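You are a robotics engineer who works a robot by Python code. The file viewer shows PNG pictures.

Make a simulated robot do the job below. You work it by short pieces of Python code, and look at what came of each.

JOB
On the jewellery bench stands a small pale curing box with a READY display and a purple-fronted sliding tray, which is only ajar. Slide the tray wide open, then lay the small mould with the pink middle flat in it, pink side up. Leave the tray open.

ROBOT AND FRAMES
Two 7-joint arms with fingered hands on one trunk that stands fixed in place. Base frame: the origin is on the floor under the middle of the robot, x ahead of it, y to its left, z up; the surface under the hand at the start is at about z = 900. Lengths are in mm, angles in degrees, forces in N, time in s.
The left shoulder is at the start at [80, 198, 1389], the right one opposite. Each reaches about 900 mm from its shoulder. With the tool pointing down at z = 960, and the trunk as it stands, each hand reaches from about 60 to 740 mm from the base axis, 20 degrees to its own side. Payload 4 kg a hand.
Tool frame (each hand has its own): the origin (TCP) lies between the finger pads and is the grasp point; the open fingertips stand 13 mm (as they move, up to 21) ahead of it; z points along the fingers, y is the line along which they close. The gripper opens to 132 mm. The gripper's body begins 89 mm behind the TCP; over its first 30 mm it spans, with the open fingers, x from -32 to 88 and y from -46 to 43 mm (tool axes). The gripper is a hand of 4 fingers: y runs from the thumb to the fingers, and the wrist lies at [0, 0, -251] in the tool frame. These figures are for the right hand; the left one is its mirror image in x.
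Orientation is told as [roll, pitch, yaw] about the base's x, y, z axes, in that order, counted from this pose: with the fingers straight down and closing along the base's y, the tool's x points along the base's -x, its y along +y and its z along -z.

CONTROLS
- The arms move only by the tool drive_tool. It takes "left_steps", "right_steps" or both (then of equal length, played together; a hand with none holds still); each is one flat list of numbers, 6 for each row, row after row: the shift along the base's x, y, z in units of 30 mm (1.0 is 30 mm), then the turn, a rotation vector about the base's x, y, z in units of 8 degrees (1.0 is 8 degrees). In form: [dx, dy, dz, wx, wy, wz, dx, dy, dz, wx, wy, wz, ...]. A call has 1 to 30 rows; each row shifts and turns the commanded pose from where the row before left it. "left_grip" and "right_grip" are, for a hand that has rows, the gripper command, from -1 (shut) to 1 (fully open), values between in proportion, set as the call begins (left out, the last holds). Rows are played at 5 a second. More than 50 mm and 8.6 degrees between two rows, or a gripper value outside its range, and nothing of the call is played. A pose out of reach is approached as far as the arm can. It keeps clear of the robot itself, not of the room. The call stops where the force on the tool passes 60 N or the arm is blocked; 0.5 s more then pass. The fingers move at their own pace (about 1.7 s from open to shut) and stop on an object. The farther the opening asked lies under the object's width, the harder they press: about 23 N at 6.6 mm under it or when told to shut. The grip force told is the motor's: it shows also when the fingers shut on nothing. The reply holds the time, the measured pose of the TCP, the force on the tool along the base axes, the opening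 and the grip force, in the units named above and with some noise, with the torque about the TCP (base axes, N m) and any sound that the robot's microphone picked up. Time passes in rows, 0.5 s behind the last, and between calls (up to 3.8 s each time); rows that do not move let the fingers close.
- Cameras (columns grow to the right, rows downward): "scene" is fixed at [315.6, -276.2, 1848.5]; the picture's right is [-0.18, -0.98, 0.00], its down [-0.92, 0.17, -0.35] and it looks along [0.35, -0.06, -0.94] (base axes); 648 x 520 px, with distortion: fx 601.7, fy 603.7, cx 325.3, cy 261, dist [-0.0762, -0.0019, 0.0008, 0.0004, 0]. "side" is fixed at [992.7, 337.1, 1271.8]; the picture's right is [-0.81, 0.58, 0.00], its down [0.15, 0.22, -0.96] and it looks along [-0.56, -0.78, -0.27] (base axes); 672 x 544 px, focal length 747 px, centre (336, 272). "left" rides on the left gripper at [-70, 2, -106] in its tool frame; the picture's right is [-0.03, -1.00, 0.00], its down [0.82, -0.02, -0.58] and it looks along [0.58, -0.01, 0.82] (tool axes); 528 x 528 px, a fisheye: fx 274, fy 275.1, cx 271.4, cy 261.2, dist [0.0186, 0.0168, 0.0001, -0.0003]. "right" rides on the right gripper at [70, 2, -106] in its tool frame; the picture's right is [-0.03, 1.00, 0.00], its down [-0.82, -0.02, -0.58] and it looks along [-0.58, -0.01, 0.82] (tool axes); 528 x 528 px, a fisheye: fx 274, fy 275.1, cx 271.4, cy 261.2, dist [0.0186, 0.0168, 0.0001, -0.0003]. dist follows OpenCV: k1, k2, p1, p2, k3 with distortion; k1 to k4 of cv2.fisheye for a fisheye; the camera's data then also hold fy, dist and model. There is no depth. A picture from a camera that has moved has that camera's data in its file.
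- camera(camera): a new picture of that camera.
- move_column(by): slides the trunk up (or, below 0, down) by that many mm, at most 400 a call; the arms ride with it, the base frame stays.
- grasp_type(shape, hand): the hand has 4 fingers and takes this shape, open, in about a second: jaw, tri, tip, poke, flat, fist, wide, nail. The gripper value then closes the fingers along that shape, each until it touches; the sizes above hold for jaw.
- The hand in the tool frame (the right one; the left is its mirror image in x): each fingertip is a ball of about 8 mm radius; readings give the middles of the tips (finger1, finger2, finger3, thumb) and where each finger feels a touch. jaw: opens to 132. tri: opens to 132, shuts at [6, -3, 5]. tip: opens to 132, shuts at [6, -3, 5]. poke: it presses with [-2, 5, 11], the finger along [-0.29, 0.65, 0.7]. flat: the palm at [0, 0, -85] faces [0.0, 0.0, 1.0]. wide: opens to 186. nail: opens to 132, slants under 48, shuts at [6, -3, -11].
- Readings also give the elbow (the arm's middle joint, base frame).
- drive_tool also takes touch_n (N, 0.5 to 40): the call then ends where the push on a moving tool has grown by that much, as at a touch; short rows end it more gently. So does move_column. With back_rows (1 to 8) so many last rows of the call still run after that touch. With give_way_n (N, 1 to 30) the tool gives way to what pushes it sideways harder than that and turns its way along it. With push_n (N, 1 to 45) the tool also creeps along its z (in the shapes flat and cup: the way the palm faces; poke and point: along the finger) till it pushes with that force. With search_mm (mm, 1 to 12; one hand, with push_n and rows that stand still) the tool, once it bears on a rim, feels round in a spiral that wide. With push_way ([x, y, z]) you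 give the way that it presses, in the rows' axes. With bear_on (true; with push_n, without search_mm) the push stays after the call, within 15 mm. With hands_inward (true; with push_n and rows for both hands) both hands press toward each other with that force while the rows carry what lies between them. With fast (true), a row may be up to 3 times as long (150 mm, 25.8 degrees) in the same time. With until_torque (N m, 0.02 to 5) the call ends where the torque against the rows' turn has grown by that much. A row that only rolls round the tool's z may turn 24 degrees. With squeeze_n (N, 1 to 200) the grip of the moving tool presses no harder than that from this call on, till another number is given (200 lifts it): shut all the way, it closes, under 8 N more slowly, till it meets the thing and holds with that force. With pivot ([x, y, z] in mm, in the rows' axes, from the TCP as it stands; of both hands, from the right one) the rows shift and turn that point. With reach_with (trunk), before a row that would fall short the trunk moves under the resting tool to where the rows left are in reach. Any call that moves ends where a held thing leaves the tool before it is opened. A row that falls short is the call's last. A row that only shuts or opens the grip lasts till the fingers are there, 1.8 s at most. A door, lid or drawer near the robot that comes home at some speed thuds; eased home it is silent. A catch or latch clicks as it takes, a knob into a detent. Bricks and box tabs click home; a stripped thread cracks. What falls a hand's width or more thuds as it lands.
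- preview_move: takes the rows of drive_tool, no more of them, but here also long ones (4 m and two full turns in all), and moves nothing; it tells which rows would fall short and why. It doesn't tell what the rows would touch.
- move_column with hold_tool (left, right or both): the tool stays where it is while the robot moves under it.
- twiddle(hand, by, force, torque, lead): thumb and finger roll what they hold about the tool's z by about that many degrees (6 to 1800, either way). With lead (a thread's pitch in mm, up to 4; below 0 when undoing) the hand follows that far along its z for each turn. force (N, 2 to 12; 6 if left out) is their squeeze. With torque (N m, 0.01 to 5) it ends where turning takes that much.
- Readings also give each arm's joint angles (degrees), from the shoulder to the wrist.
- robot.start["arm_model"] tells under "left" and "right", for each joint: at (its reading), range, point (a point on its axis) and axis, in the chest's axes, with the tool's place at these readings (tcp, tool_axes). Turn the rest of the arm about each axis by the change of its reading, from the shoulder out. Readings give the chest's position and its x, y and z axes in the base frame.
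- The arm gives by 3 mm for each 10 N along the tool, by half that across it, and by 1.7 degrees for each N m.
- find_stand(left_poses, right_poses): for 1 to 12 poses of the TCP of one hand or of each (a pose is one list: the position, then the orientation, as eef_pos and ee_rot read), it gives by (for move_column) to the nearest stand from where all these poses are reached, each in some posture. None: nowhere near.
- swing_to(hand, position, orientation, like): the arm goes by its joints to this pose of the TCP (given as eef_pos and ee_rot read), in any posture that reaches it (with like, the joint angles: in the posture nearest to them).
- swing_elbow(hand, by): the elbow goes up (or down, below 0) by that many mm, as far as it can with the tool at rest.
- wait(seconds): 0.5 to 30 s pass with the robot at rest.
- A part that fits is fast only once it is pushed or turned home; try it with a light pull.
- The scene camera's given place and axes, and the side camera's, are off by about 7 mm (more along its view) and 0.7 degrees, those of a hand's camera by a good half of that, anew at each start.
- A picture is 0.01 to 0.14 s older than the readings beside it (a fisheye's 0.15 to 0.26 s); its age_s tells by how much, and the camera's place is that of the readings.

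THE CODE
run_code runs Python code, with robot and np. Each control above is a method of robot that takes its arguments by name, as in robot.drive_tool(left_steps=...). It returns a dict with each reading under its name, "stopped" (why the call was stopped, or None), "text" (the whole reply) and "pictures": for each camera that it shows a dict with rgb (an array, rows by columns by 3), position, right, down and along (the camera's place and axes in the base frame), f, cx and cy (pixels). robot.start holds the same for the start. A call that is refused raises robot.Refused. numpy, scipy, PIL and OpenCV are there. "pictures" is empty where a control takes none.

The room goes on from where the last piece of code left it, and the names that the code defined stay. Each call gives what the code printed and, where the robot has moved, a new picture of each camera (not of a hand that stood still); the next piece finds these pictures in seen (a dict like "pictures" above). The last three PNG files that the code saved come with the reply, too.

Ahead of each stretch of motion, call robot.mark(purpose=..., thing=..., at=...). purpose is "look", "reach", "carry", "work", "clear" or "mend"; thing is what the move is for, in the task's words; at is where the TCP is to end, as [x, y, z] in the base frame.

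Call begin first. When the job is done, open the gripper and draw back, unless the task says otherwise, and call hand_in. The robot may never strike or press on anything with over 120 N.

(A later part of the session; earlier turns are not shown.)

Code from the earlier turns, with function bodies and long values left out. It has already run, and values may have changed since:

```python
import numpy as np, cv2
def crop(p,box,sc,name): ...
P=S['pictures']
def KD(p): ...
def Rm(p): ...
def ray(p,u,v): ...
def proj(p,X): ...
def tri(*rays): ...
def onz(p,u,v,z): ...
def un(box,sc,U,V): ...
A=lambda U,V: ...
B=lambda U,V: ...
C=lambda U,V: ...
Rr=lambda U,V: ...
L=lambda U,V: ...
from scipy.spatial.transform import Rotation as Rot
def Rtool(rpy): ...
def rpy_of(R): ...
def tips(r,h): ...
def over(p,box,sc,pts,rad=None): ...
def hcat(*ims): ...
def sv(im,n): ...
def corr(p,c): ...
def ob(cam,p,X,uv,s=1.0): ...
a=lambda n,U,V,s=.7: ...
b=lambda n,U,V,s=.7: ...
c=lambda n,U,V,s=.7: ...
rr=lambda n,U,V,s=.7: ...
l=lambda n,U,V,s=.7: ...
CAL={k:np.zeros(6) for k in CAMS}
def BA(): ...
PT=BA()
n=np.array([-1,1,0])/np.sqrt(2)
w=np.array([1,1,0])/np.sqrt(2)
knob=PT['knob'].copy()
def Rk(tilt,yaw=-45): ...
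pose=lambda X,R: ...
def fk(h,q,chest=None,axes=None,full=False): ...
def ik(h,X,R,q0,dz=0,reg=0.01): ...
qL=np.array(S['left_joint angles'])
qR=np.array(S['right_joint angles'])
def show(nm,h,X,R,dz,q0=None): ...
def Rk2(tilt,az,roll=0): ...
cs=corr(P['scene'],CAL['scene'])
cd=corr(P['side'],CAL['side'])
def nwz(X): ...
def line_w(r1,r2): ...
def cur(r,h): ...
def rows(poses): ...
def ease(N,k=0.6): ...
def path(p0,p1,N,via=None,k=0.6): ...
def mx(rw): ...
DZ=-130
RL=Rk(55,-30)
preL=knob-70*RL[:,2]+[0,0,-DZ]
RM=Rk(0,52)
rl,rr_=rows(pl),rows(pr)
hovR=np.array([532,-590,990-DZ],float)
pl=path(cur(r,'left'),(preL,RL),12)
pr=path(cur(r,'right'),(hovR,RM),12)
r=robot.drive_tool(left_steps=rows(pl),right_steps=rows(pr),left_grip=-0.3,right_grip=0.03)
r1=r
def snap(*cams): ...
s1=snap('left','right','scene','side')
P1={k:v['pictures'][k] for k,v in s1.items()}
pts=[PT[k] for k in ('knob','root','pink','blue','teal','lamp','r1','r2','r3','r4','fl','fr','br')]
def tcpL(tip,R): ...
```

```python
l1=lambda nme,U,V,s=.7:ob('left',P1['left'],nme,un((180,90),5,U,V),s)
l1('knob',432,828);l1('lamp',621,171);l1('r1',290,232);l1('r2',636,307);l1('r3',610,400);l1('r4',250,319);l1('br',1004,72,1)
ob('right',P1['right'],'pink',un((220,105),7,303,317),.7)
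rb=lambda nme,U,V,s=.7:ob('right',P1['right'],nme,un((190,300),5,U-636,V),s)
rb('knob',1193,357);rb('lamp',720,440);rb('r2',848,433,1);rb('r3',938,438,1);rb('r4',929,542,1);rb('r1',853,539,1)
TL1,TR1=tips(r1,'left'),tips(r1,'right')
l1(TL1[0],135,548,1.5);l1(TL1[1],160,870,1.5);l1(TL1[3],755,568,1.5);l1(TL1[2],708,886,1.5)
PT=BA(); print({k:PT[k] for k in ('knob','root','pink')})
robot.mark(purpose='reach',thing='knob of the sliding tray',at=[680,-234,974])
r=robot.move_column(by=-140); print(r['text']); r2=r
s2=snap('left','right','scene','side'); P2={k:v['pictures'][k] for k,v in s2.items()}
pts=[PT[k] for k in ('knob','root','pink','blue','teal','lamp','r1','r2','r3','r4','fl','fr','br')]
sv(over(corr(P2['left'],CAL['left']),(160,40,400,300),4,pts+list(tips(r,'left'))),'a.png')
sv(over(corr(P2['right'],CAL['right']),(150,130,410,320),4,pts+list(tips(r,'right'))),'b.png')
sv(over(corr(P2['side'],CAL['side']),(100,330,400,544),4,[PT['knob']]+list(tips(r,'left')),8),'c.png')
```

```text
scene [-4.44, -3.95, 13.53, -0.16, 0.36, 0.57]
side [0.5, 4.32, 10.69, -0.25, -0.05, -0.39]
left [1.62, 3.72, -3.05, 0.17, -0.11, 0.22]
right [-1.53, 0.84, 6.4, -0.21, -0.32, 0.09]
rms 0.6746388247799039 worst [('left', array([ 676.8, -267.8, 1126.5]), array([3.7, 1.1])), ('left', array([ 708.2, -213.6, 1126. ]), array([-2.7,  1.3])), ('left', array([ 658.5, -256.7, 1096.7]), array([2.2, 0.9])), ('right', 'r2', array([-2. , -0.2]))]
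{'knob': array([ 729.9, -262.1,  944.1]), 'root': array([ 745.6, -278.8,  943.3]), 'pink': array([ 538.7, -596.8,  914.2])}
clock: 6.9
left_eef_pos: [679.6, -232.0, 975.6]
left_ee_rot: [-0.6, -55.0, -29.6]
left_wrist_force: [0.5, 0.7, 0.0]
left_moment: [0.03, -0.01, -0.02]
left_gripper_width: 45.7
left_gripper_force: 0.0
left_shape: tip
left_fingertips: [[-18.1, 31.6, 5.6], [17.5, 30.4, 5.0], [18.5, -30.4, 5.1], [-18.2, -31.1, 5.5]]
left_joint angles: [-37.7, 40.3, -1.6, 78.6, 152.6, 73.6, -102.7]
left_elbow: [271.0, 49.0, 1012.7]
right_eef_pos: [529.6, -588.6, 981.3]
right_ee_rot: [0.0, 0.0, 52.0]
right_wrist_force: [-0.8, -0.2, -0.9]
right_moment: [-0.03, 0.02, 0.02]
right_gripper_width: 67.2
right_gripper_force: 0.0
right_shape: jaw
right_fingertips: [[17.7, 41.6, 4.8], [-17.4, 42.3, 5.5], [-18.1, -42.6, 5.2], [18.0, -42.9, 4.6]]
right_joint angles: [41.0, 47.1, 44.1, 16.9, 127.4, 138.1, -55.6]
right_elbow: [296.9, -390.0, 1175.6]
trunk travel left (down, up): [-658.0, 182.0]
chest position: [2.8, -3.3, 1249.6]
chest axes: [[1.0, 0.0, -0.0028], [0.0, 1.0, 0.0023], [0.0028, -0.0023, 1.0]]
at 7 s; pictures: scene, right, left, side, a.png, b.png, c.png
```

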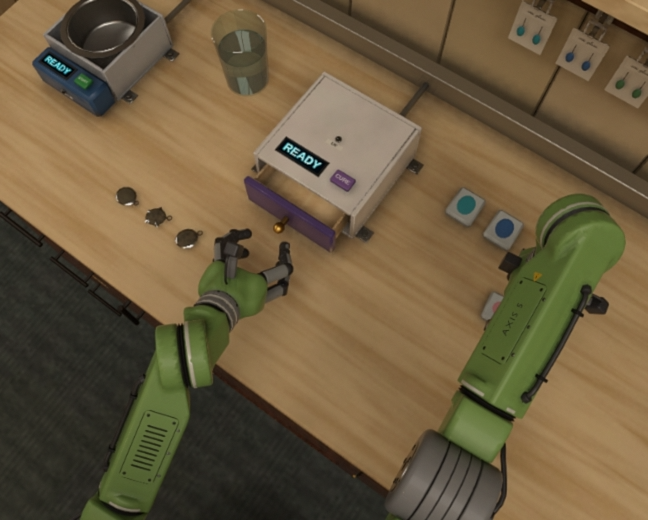

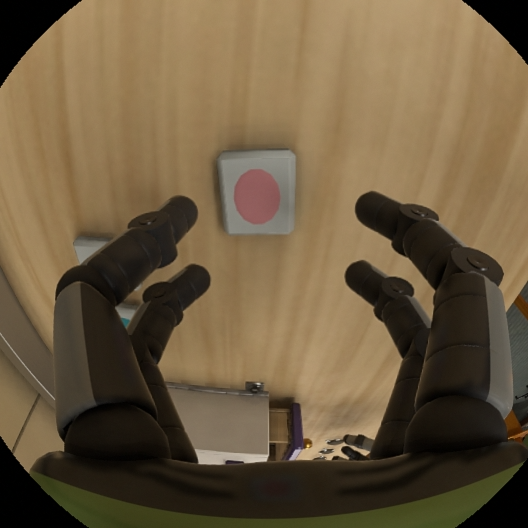

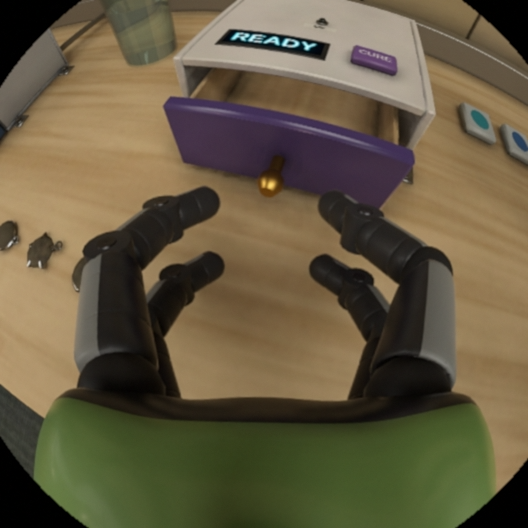

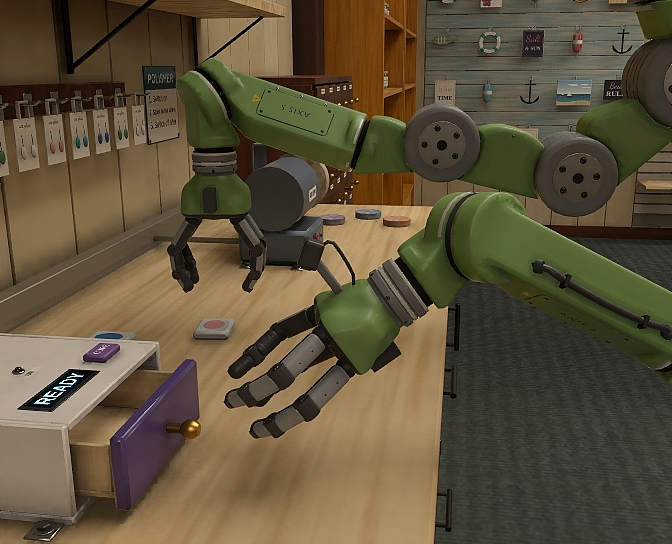

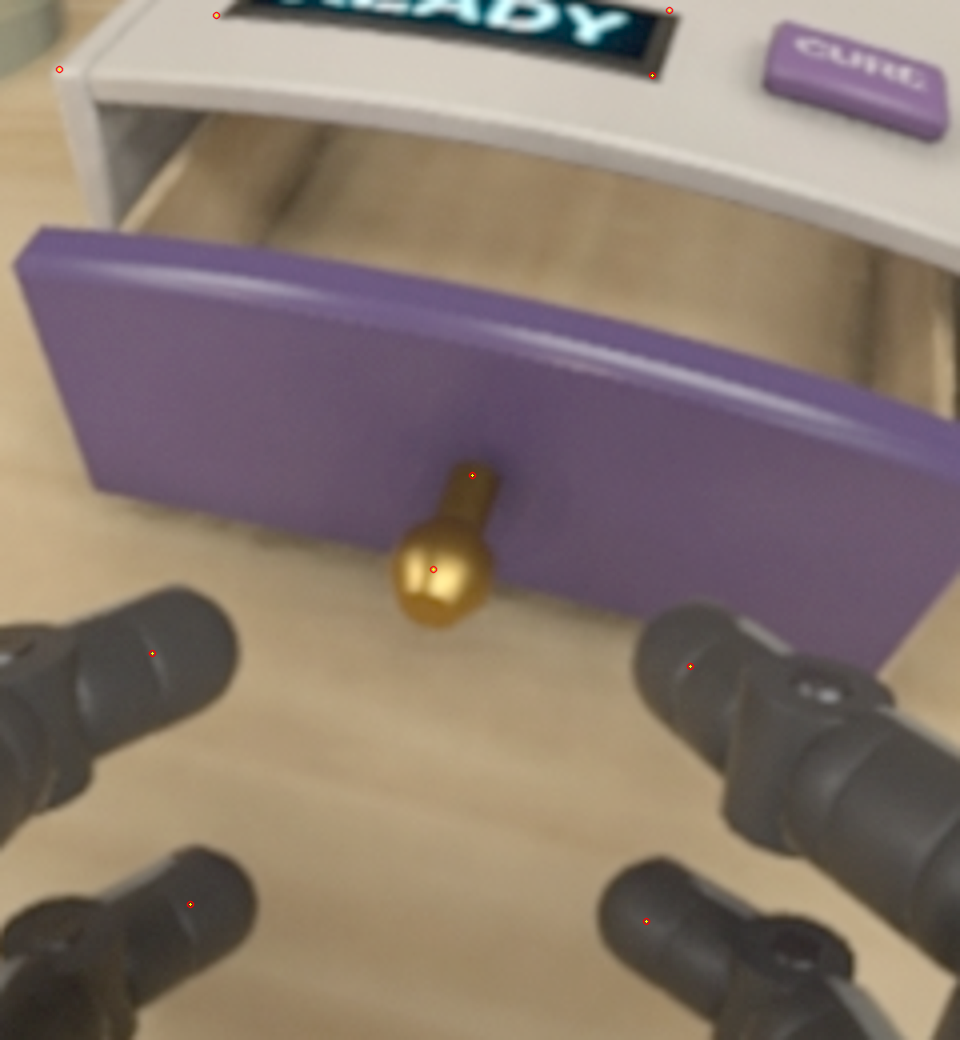

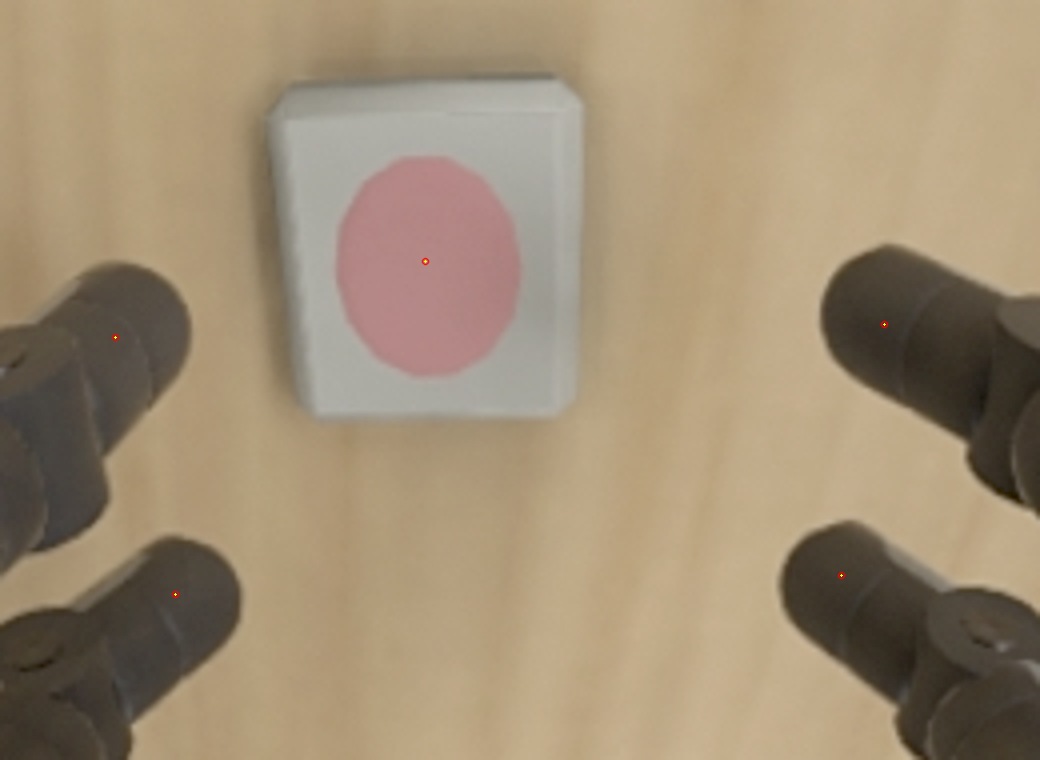

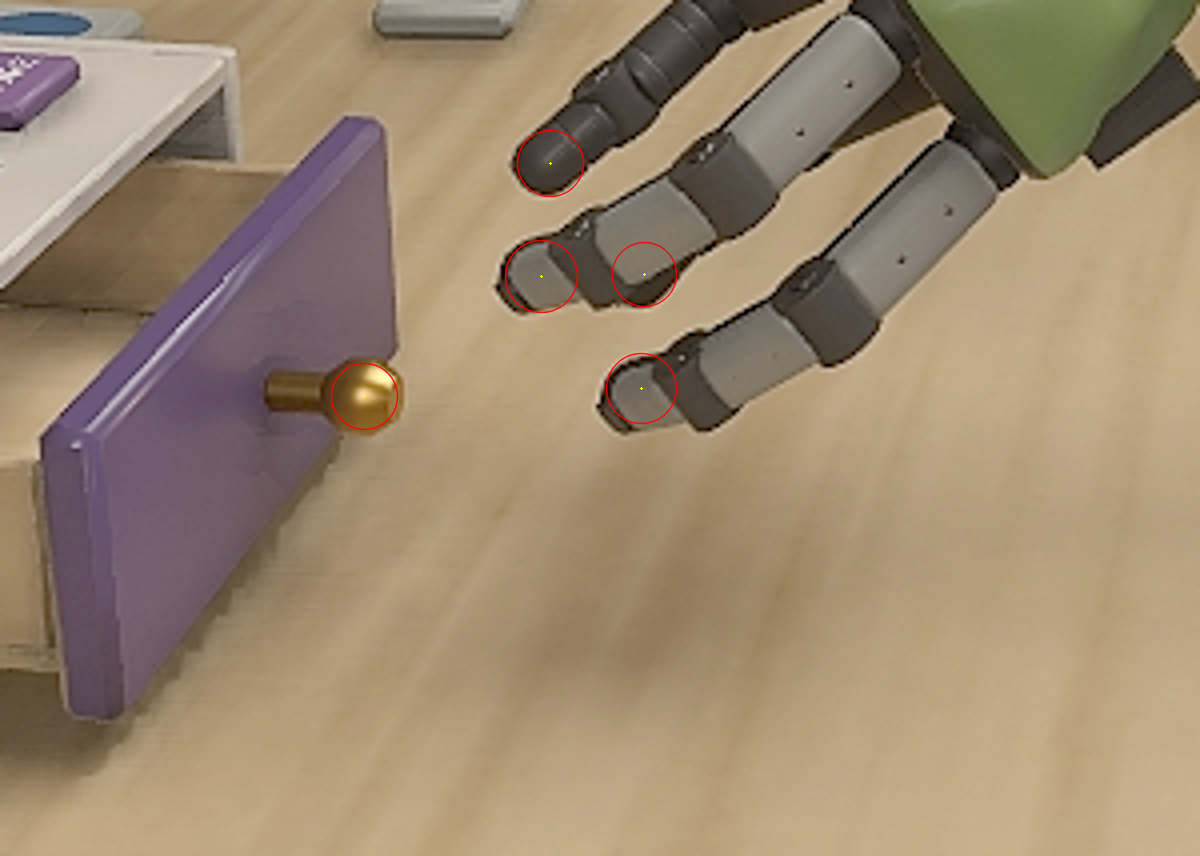

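```python
TL2,TR2=tips(r2,'left'),tips(r2,'right')
l2=lambda nme,U,V,s=.7:ob('left',P2['left'],nme,un((160,40),4,U,V),s)
l2('knob',443,568);l2('root',475,478,1.5);l2('r2',680,16,1);l2('r3',659,80,1);l2('r4',222,15,1)
rb2=lambda nme,U,V,s=.7:ob('right',P2['right'],nme,un((150,130),4,U,V),s)
rb2('pink',428,266,.5)
rb2(TR2[3],120,330,1.5);rb2(TR2[2],178,598,1.5);rb2(TR2[0],888,314,1.5);rb2(TR2[1],845,584,1.5)
ob('side',P2['side'],TL2[3],un((100,330),4,546,161),.7)
PT=BA(); print({k:PT[k] for k in ('knob','root','pink','fl','fr','br','w1')})
knob=PT['knob'].copy()
RG=Rk(48,-32); XG=tcpL(knob-3*n+[0,0,0.5],RG)
for sy in (27,-27):
    for sx in (-18,18): print(nwz(XG+RG@np.array([sx,sy,5.]))-[PT['root']@n,knob@w,0])
p0=cur(r,'left')
pa=path(p0,(XG,RG),7,via=[XG+25*n+[0,0,8]],k=0.9)
pull=path((XG,RG),(XG+150*n,RG),15,k=0)
print(XG,mx(rows(pa)))
print(robot.preview_move(left_steps=rows(pa))['text'])
print(robot.preview_move(left_steps=rows(pa)+rows(pull))['text'])
```

```text
scene [-4.62, -4.62, 15.21, -0.09, 0.34, 0.57]
side [0.82, 4.61, 11.52, -0.26, -0.03, -0.3]
left [0.45, 3.37, -2.77, 0.34, -0.38, 0.25]
right [-1.99, 0.97, 6.85, -0.28, -0.4, 0.09]
rms 0.724457629153307 worst [('left', array([ 676.8, -267.8, 1126.5]), array([4.6, 1.1])), ('left', array([ 658.5, -256.7, 1096.7]), array([2.9, 0.8])), ('right', 'r2', array([-2.3, -0.4])), ('left', array([ 708.2, -213.6, 1126. ]), array([-2.1,  1.1]))]
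{'knob': array([ 729.3, -262.8,  943.7]), 'root': array([ 745.2, -278.8,  942.8]), 'pink': array([ 539. , -596.2,  914.2]), 'fl': array([ 845.1, -243.1,  988.6]), 'fr': array([ 708.8, -380.8,  988. ]), 'br': array([ 847.2, -519.8,  988.5]), 'w1': array([ 755.7, -105.7,  900.1])}
[ 25.6  26.3 944.2]
[ 49.1  20.9 917.4]
[ 13.5 -26.3 944.2]
[ 36.9 -31.7 917.4]
[ 718.1 -256.5  934.1] (np.float64(13.0), np.float64(1.5))
every row is in reach
left fingertips at the last pose, as now bent (base frame): [[748.0, -239.0, 943.0], [728.0, -226.0, 917.0], [695.0, -279.0, 916.0], [715.0, -292.0, 943.0]]
every row is in reach
left fingertips at the last pose, as now bent (base frame): [[641.0, -133.0, 943.0], [621.0, -120.0, 917.0], [588.0, -173.0, 916.0], [609.0, -185.0, 943.0]]
at 7 s; pictures: scene, side
```

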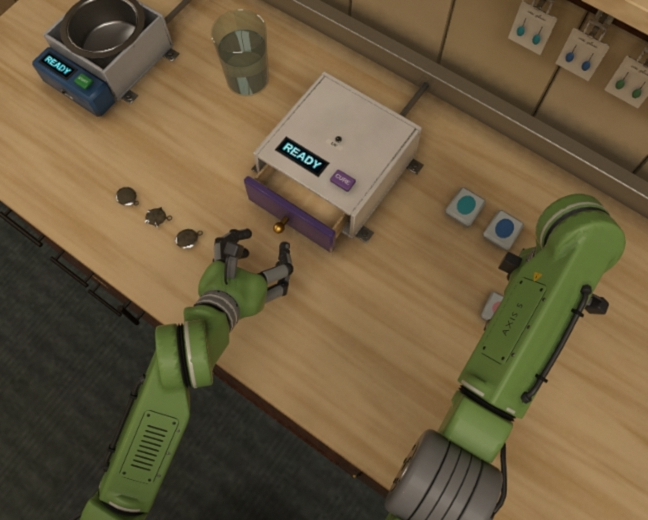

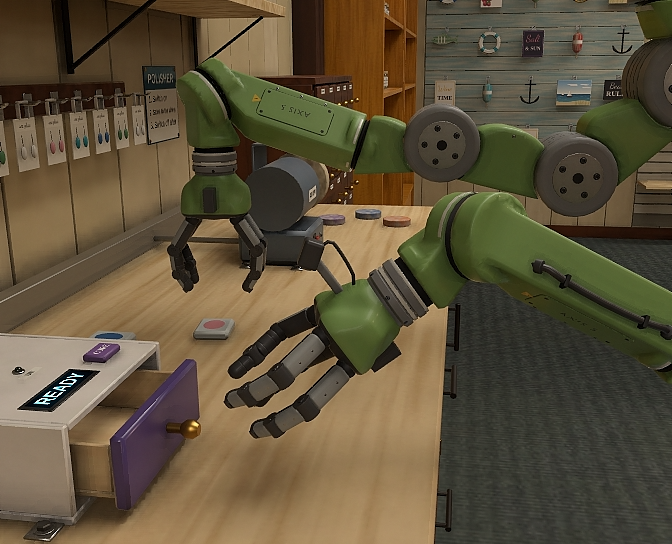

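```python
robot.mark(purpose='reach',thing='knob of the sliding tray',at=[float(v) for v in XG])
r=robot.drive_tool(left_steps=rows(pa),left_grip=-0.45); print(r['text']); r3=r
s3=snap('left','side','scene'); P3={k:v['pictures'][k] for k,v in s3.items()}
T=tips(r,'left'); print('mid-knob nwz',nwz((T[0]+T[3])/2-knob))
sv(over(corr(P3['left'],CAL['left']),(170,110,380,320),4,[knob]+list(T)),'a.png')
sv(over(corr(P3['side'],CAL['side']),(110,360,310,510),5,[knob]+list(T),8),'b.png')
```

```text
clock: 9.3
left_eef_pos: [718.0, -258.6, 934.7]
left_ee_rot: [-0.1, -48.2, -32.0]
left_wrist_force: [-0.1, -0.1, 0.6]
left_moment: [-0.01, 0.0, 0.0]
left_gripper_width: 35.5
left_gripper_force: 0.0
left_shape: tip
left_fingertips: [[-18.2, 26.5, 4.8], [17.8, 25.8, 5.0], [17.9, -26.2, 5.2], [-18.4, -25.5, 6.4]]
left_joint angles: [-36.6, 55.5, -7.4, 55.1, 158.5, 64.4, -102.1]
left_elbow: [313.3, 26.8, 1067.8]
right_eef_pos: [529.4, -588.1, 981.1]
right_ee_rot: [0.0, 0.0, 52.0]
right_wrist_force: [-1.2, 0.0, -0.2]
right_moment: [0.0, -0.02, 0.02]
right_gripper_width: 67.2
right_gripper_force: 0.1
right_shape: jaw
right_fingertips: [[17.7, 41.6, 4.8], [-17.4, 42.3, 5.5], [-18.1, -42.6, 5.2], [18.0, -42.9, 4.6]]
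right_joint angles: [41.0, 47.1, 44.1, 16.9, 127.5, 138.1, -55.6]
right_elbow: [296.9, -390.0, 1175.6]
left joints allow a turn about the tool's z of: [70.0, -270.0]
trunk travel left (down, up): [-658.0, 182.0]
chest position: [3.3, -3.5, 1249.5]
chest axes: [[1.0, 0.0, -0.0032], [0.0, 1.0, 0.0024], [0.0032, -0.0024, 1.0]]
mid-knob nwz [-4.9 -0.9  1. ]
at 9 s; pictures: scene, left, side, a.png, b.png
```

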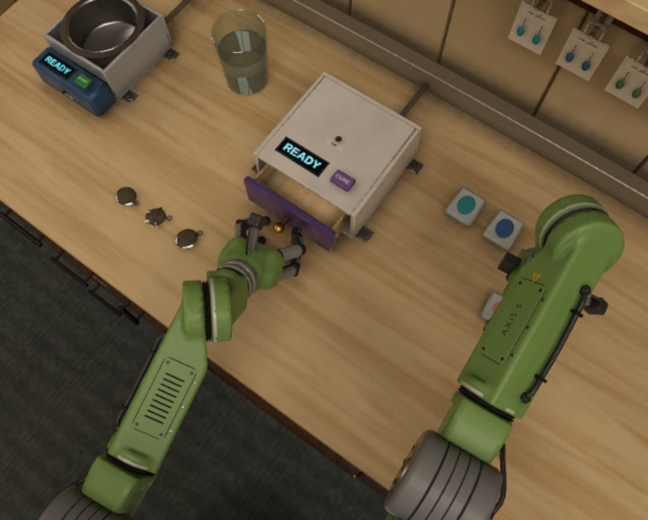

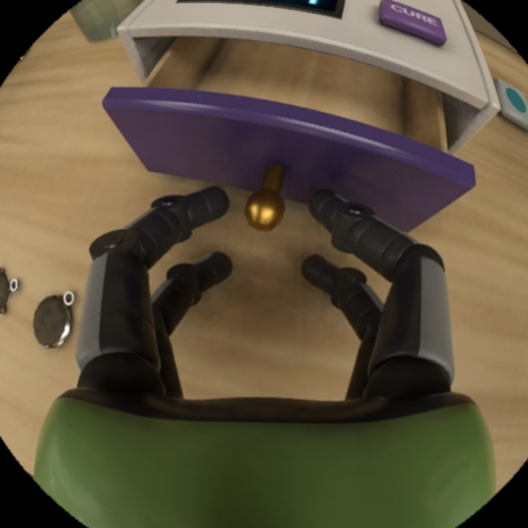

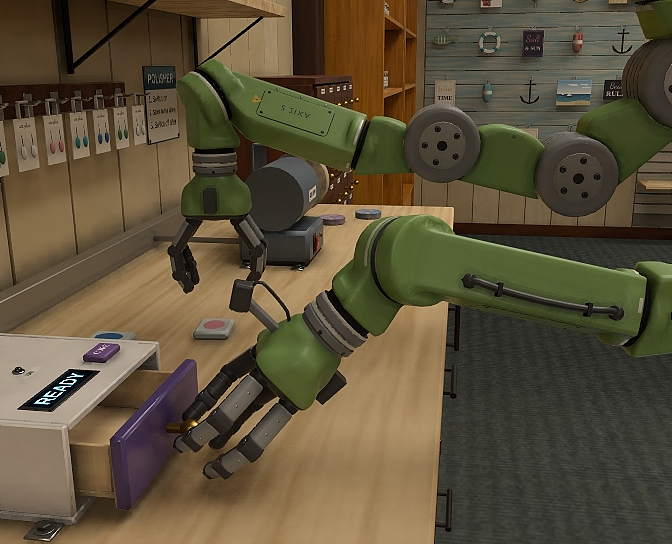

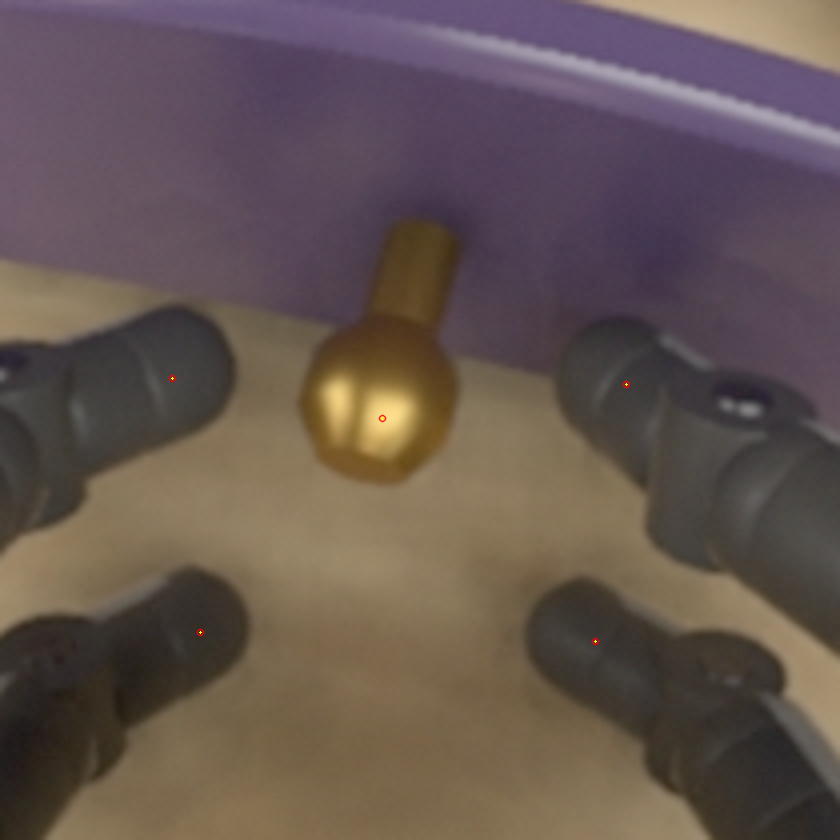

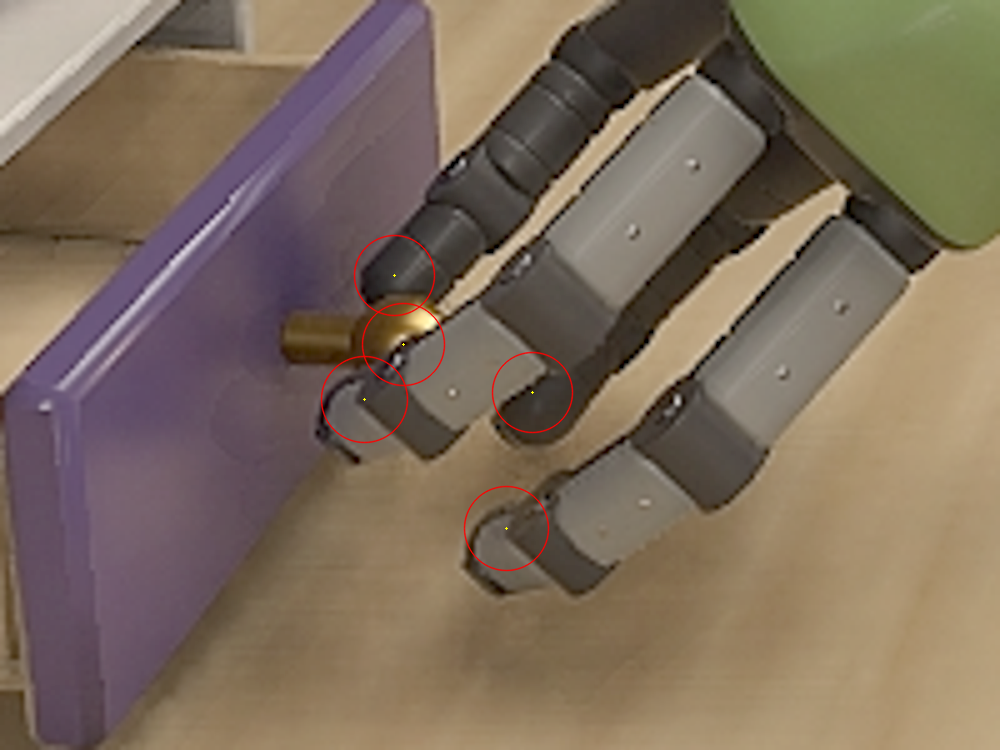

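```python
robot.mark(purpose='work',thing='grip the knob of the sliding tray',at=[float(v) for v in r['left_eef_pos']])
r=robot.drive_tool(left_steps=[0.]*6,left_grip=-1,squeeze_n=16); print(r['text']); r4=r
s4=snap('left','side'); P4={k:v['pictures'][k] for k,v in s4.items()}
T=tips(r,'left'); print('tips-knob nwz',[nwz(t-knob) for t in T])
sv(hcat(over(corr(P4['left'],CAL['left']),(190,130,350,300),4,[knob]+list(T)),over(corr(P4['side'],CAL['side']),(140,370,280,500),5,[])),'a.png')
```

```text
clock: 10.6
left_eef_pos: [717.8, -258.7, 934.3]
left_ee_rot: [0.0, -48.1, -32.1]
left_wrist_force: [0.0, -0.1, -0.2]
left_mean force: [-0.11, -0.13, 0.08]
left_moment: [-0.01, 0.01, 0.0]
left_gripper_width: 9.8
left_gripper_force: 0.1
left_shape: tip
left_fingertips: [[-17.6, 17.6, 4.8], [18.0, 11.2, 4.5], [18.3, -10.0, 5.3], [-18.0, -12.9, 6.2]]
left_touch: [[-16.4, 10.5, 4.4], -, -, [-16.9, -7.1, 3.5]]
left_joint angles: [-36.6, 55.5, -7.4, 55.1, 158.5, 64.4, -102.1]
left_elbow: [313.3, 26.8, 1067.8]
right_eef_pos: [529.4, -588.2, 980.9]
right_ee_rot: [0.1, 0.0, 52.0]
right_wrist_force: [-0.7, 0.8, 0.2]
right_mean force: [-0.04, -0.1, 0.04]
right_moment: [0.0, 0.0, 0.01]
right_gripper_width: 67.2
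right_gripper_force: 0.1
right_shape: jaw
right_fingertips: [[17.7, 41.6, 4.8], [-17.4, 42.3, 5.5], [-18.1, -42.6, 5.2], [18.0, -42.9, 4.6]]
right_joint angles: [41.0, 47.1, 44.1, 16.9, 127.5, 138.1, -55.6]
right_elbow: [296.9, -390.0, 1175.6]
left joints allow a turn about the tool's z of: [70.0, -270.0]
trunk travel left (down, up): [-658.0, 182.0]
chest position: [3.2, -3.6, 1249.5]
chest axes: [[1.0, 0.0, -0.0032], [0.0, 1.0, 0.0025], [0.0032, -0.0025, 1.0]]
tips-knob nwz [array([ 0. , 15.3,  0.5]), array([ 22. ,   3.7, -25.8]), array([ 16.9, -16.9, -26.5]), array([ -8.1, -14.2,  -0.1])]
at 11 s; pictures: scene, left, side, a.png
```

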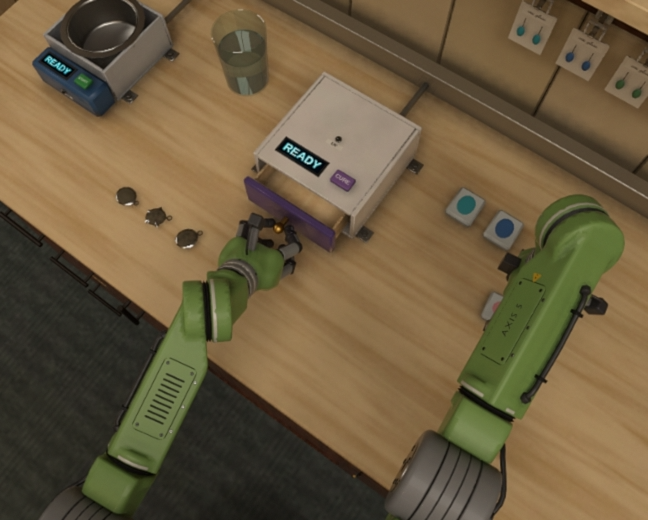

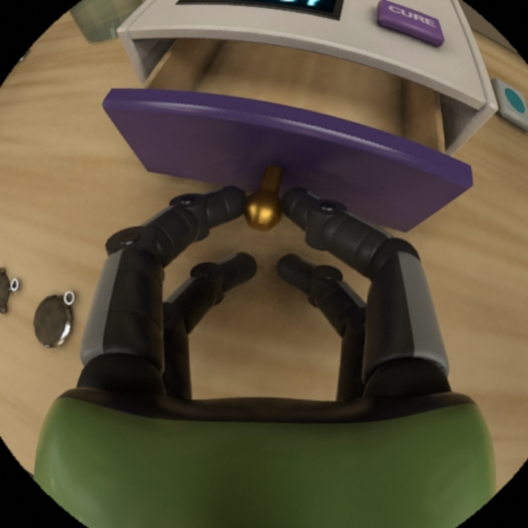

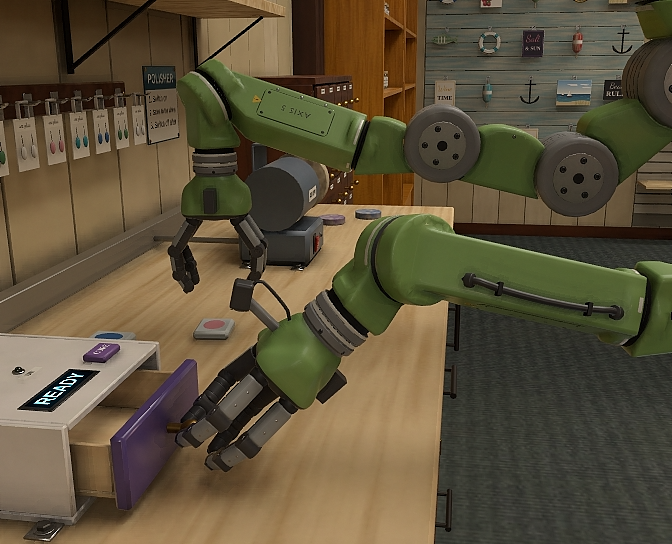

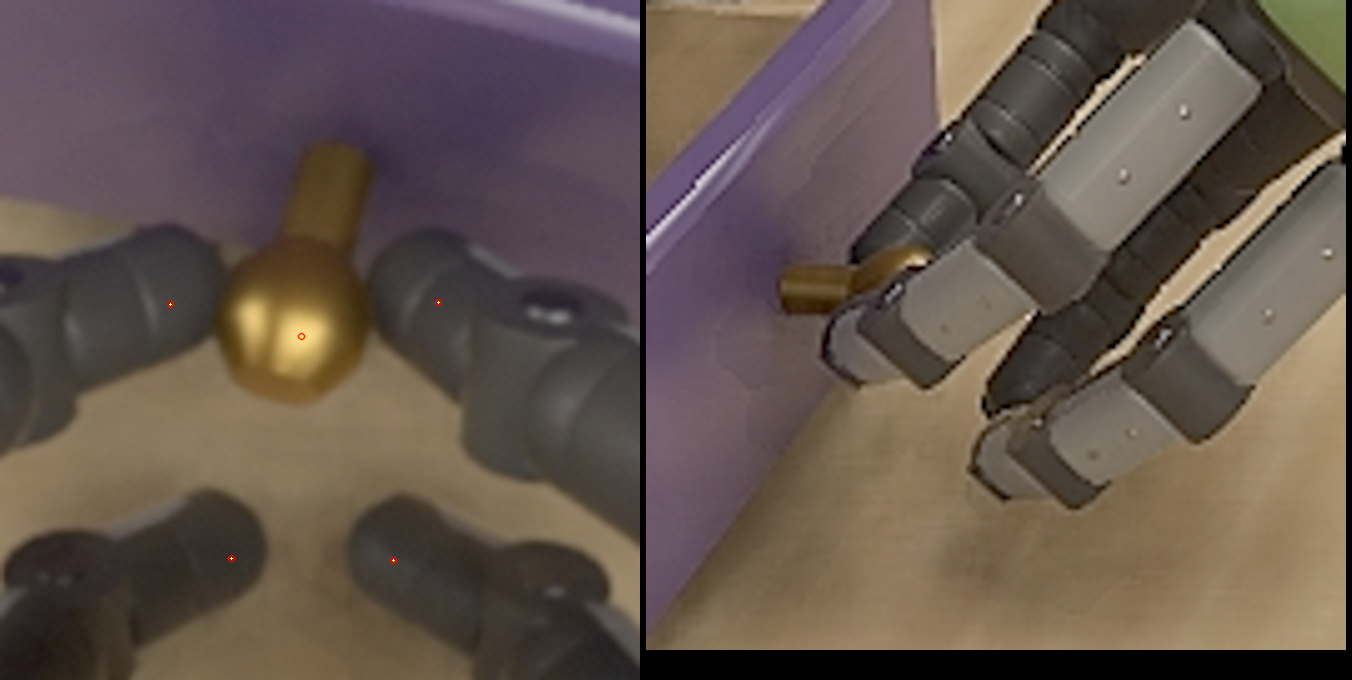

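```python
X0,Ra=cur(r,'left')
robot.mark(purpose='work',thing='slide the purple-fronted tray wide open',at=[float(v) for v in X0+115*n])
r=robot.drive_tool(left_steps=rows(path((X0,Ra),(X0+115*n,Ra),23,k=0)),touch_n=9); print(r['text']); r5=r
print('moved',nwz(cur(r,'left')[0]-X0))
```

```text
clock: 15.8
left_eef_pos: [644.9, -183.7, 932.9]
left_ee_rot: [0.0, -47.9, -32.1]
left_wrist_force: [1.8, -1.7, 0.2]
left_moment: [0.03, 0.08, 0.01]
left_gripper_width: 6.5
left_gripper_force: 16.1
left_shape: tip
left_fingertips: [[-17.4, 14.9, 4.4], [17.5, 5.8, 4.4], [17.9, -4.4, 3.9], [-19.1, -11.5, 5.4]]
left_touch: [[-18.7, 9.8, 3.9], -, -, [-17.2, -7.2, 4.8]]
left_joint angles: [-34.8, 30.7, 2.1, 86.8, 153.3, 84.8, -112.1]
left_elbow: [249.8, 78.0, 982.9]
right_eef_pos: [529.2, -588.4, 980.9]
right_ee_rot: [0.1, 0.0, 52.0]
right_wrist_force: [-0.1, 0.8, -0.7]
right_moment: [0.0, 0.03, -0.01]
right_gripper_width: 67.2
right_gripper_force: 0.1
right_shape: jaw
right_fingertips: [[17.7, 41.6, 4.8], [-17.4, 42.3, 5.5], [-18.1, -42.6, 5.2], [18.0, -42.9, 4.6]]
right_joint angles: [41.1, 46.9, 44.3, 16.9, 127.4, 138.2, -55.7]
right_elbow: [295.8, -390.3, 1175.5]
left joints allow a turn about the tool's z of: [60.0, -280.0]
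trunk travel left (down, up): [-659.0, 181.0]
chest position: [3.4, -3.3, 1248.9]
chest axes: [[1.0, 0.0001, -0.0037], [-0.0001, 1.0, 0.0025], [0.0037, -0.0025, 1.0]]
stopped in row 23 (left hand): the force on the tool changed by as much as was asked; the commanded pose now lies on the row's line, as far along as the tool got
moved [104.6   1.5  -1.4]
at 16 s; pictures: scene, left, side
```

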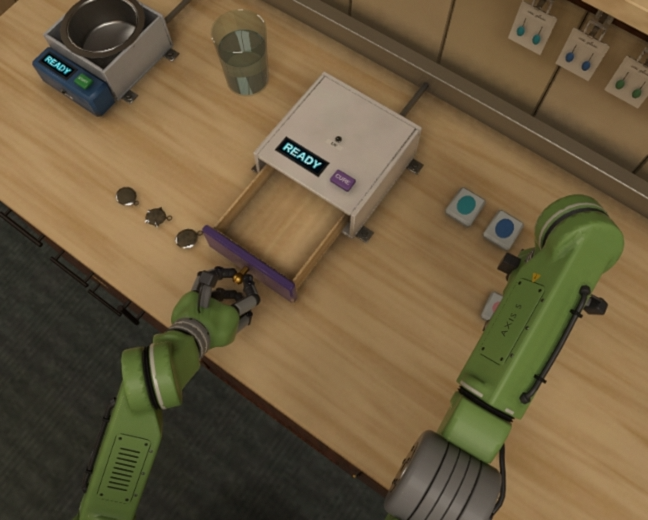

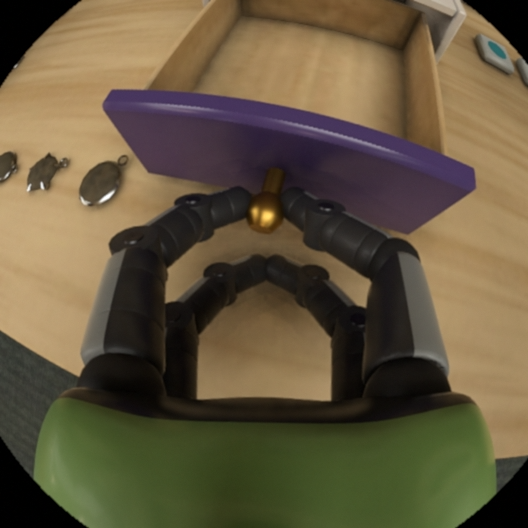

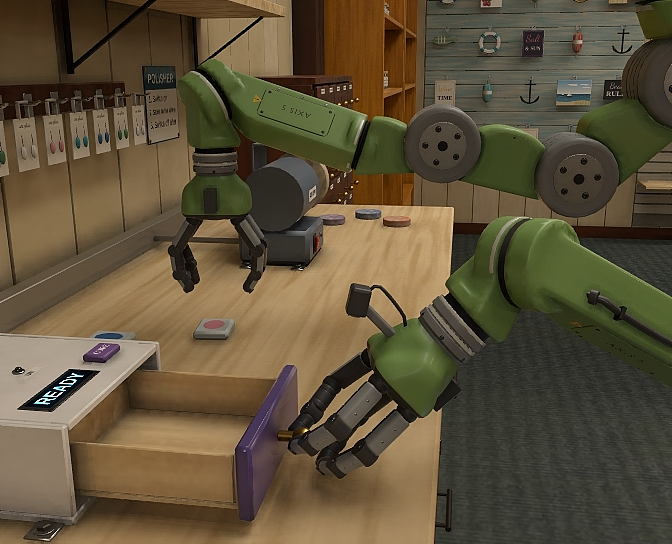

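```python
X0,Ra=cur(r,'left'); XE=np.array([575,-45,1000.])
pw=path((X0,Ra),(XE,Ra),9,via=[X0+60*n+[0,0,12]],k=0.9)
rw=[0.]*18+rows(pw); print(mx(rw))
pv=robot.preview_move(left_steps=rw)['text']; print(pv)
if pv.startswith('every row'):
    robot.mark(purpose='clear',thing='knob of the sliding tray',at=[float(v) for v in XE])
    r=robot.drive_tool(left_steps=rw,left_grip=-0.45); print(r['text']); r6=r
    s6=snap('left','right','side','scene'); P6={k:v['pictures'][k] for k,v in s6.items()}
    sv(over(corr(P6['scene'],CAL['scene']),(190,140,380,320),5,[knob+104*n]),'a.png')
    sv(over(corr(P6['side'],CAL['side']),(40,310,340,544),4,[knob+104*n]),'b.png')
    sv(over(corr(P6['right'],CAL['right']),(200,135,315,250),8,[PT['pink']]),'c.png')
```

```text
(np.float64(28.6), np.float64(0.0))
every row is in reach
left fingertips at the last pose, as now bent (base frame): [[595.0, -40.0, 1011.0], [569.0, -35.0, 984.0], [564.0, -43.0, 984.0], [582.0, -63.0, 1011.0]]
clock: 19.8
left_eef_pos: [573.6, -44.2, 1000.6]
left_ee_rot: [0.0, -48.2, -32.1]
left_wrist_force: [-0.1, -0.3, -0.4]
left_moment: [-0.02, -0.03, 0.04]
left_gripper_width: 35.6
left_gripper_force: 0.0
left_shape: tip
left_fingertips: [[-17.9, 25.7, 4.9], [17.7, 25.8, 4.9], [18.1, -26.1, 5.6], [-18.7, -25.6, 6.3]]
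left_joint angles: [-22.8, 11.4, 16.1, 114.1, 149.0, 114.7, -133.7]
left_elbow: [212.3, 142.4, 952.9]
right_eef_pos: [529.0, -587.9, 981.1]
right_ee_rot: [0.1, 0.0, 52.0]
right_wrist_force: [0.9, -0.2, 0.0]
right_moment: [0.01, -0.02, 0.0]
right_gripper_width: 67.2
right_gripper_force: 0.0
right_shape: jaw
right_fingertips: [[17.7, 41.6, 4.8], [-17.4, 42.3, 5.5], [-18.1, -42.6, 5.2], [18.0, -42.9, 4.6]]
right_joint angles: [41.1, 47.3, 43.8, 16.9, 127.6, 138.0, -55.5]
right_elbow: [296.7, -387.6, 1174.5]
left joints allow a turn about the tool's z of: [40.0, -300.0]
trunk travel left (down, up): [-659.0, 181.0]
chest position: [2.1, -2.6, 1249.6]
chest axes: [[1.0, 0.0, -0.0026], [0.0, 1.0, 0.0018], [0.0026, -0.0018, 1.0]]
at 20 s; pictures: scene, left, side, a.png, b.png, c.png
```

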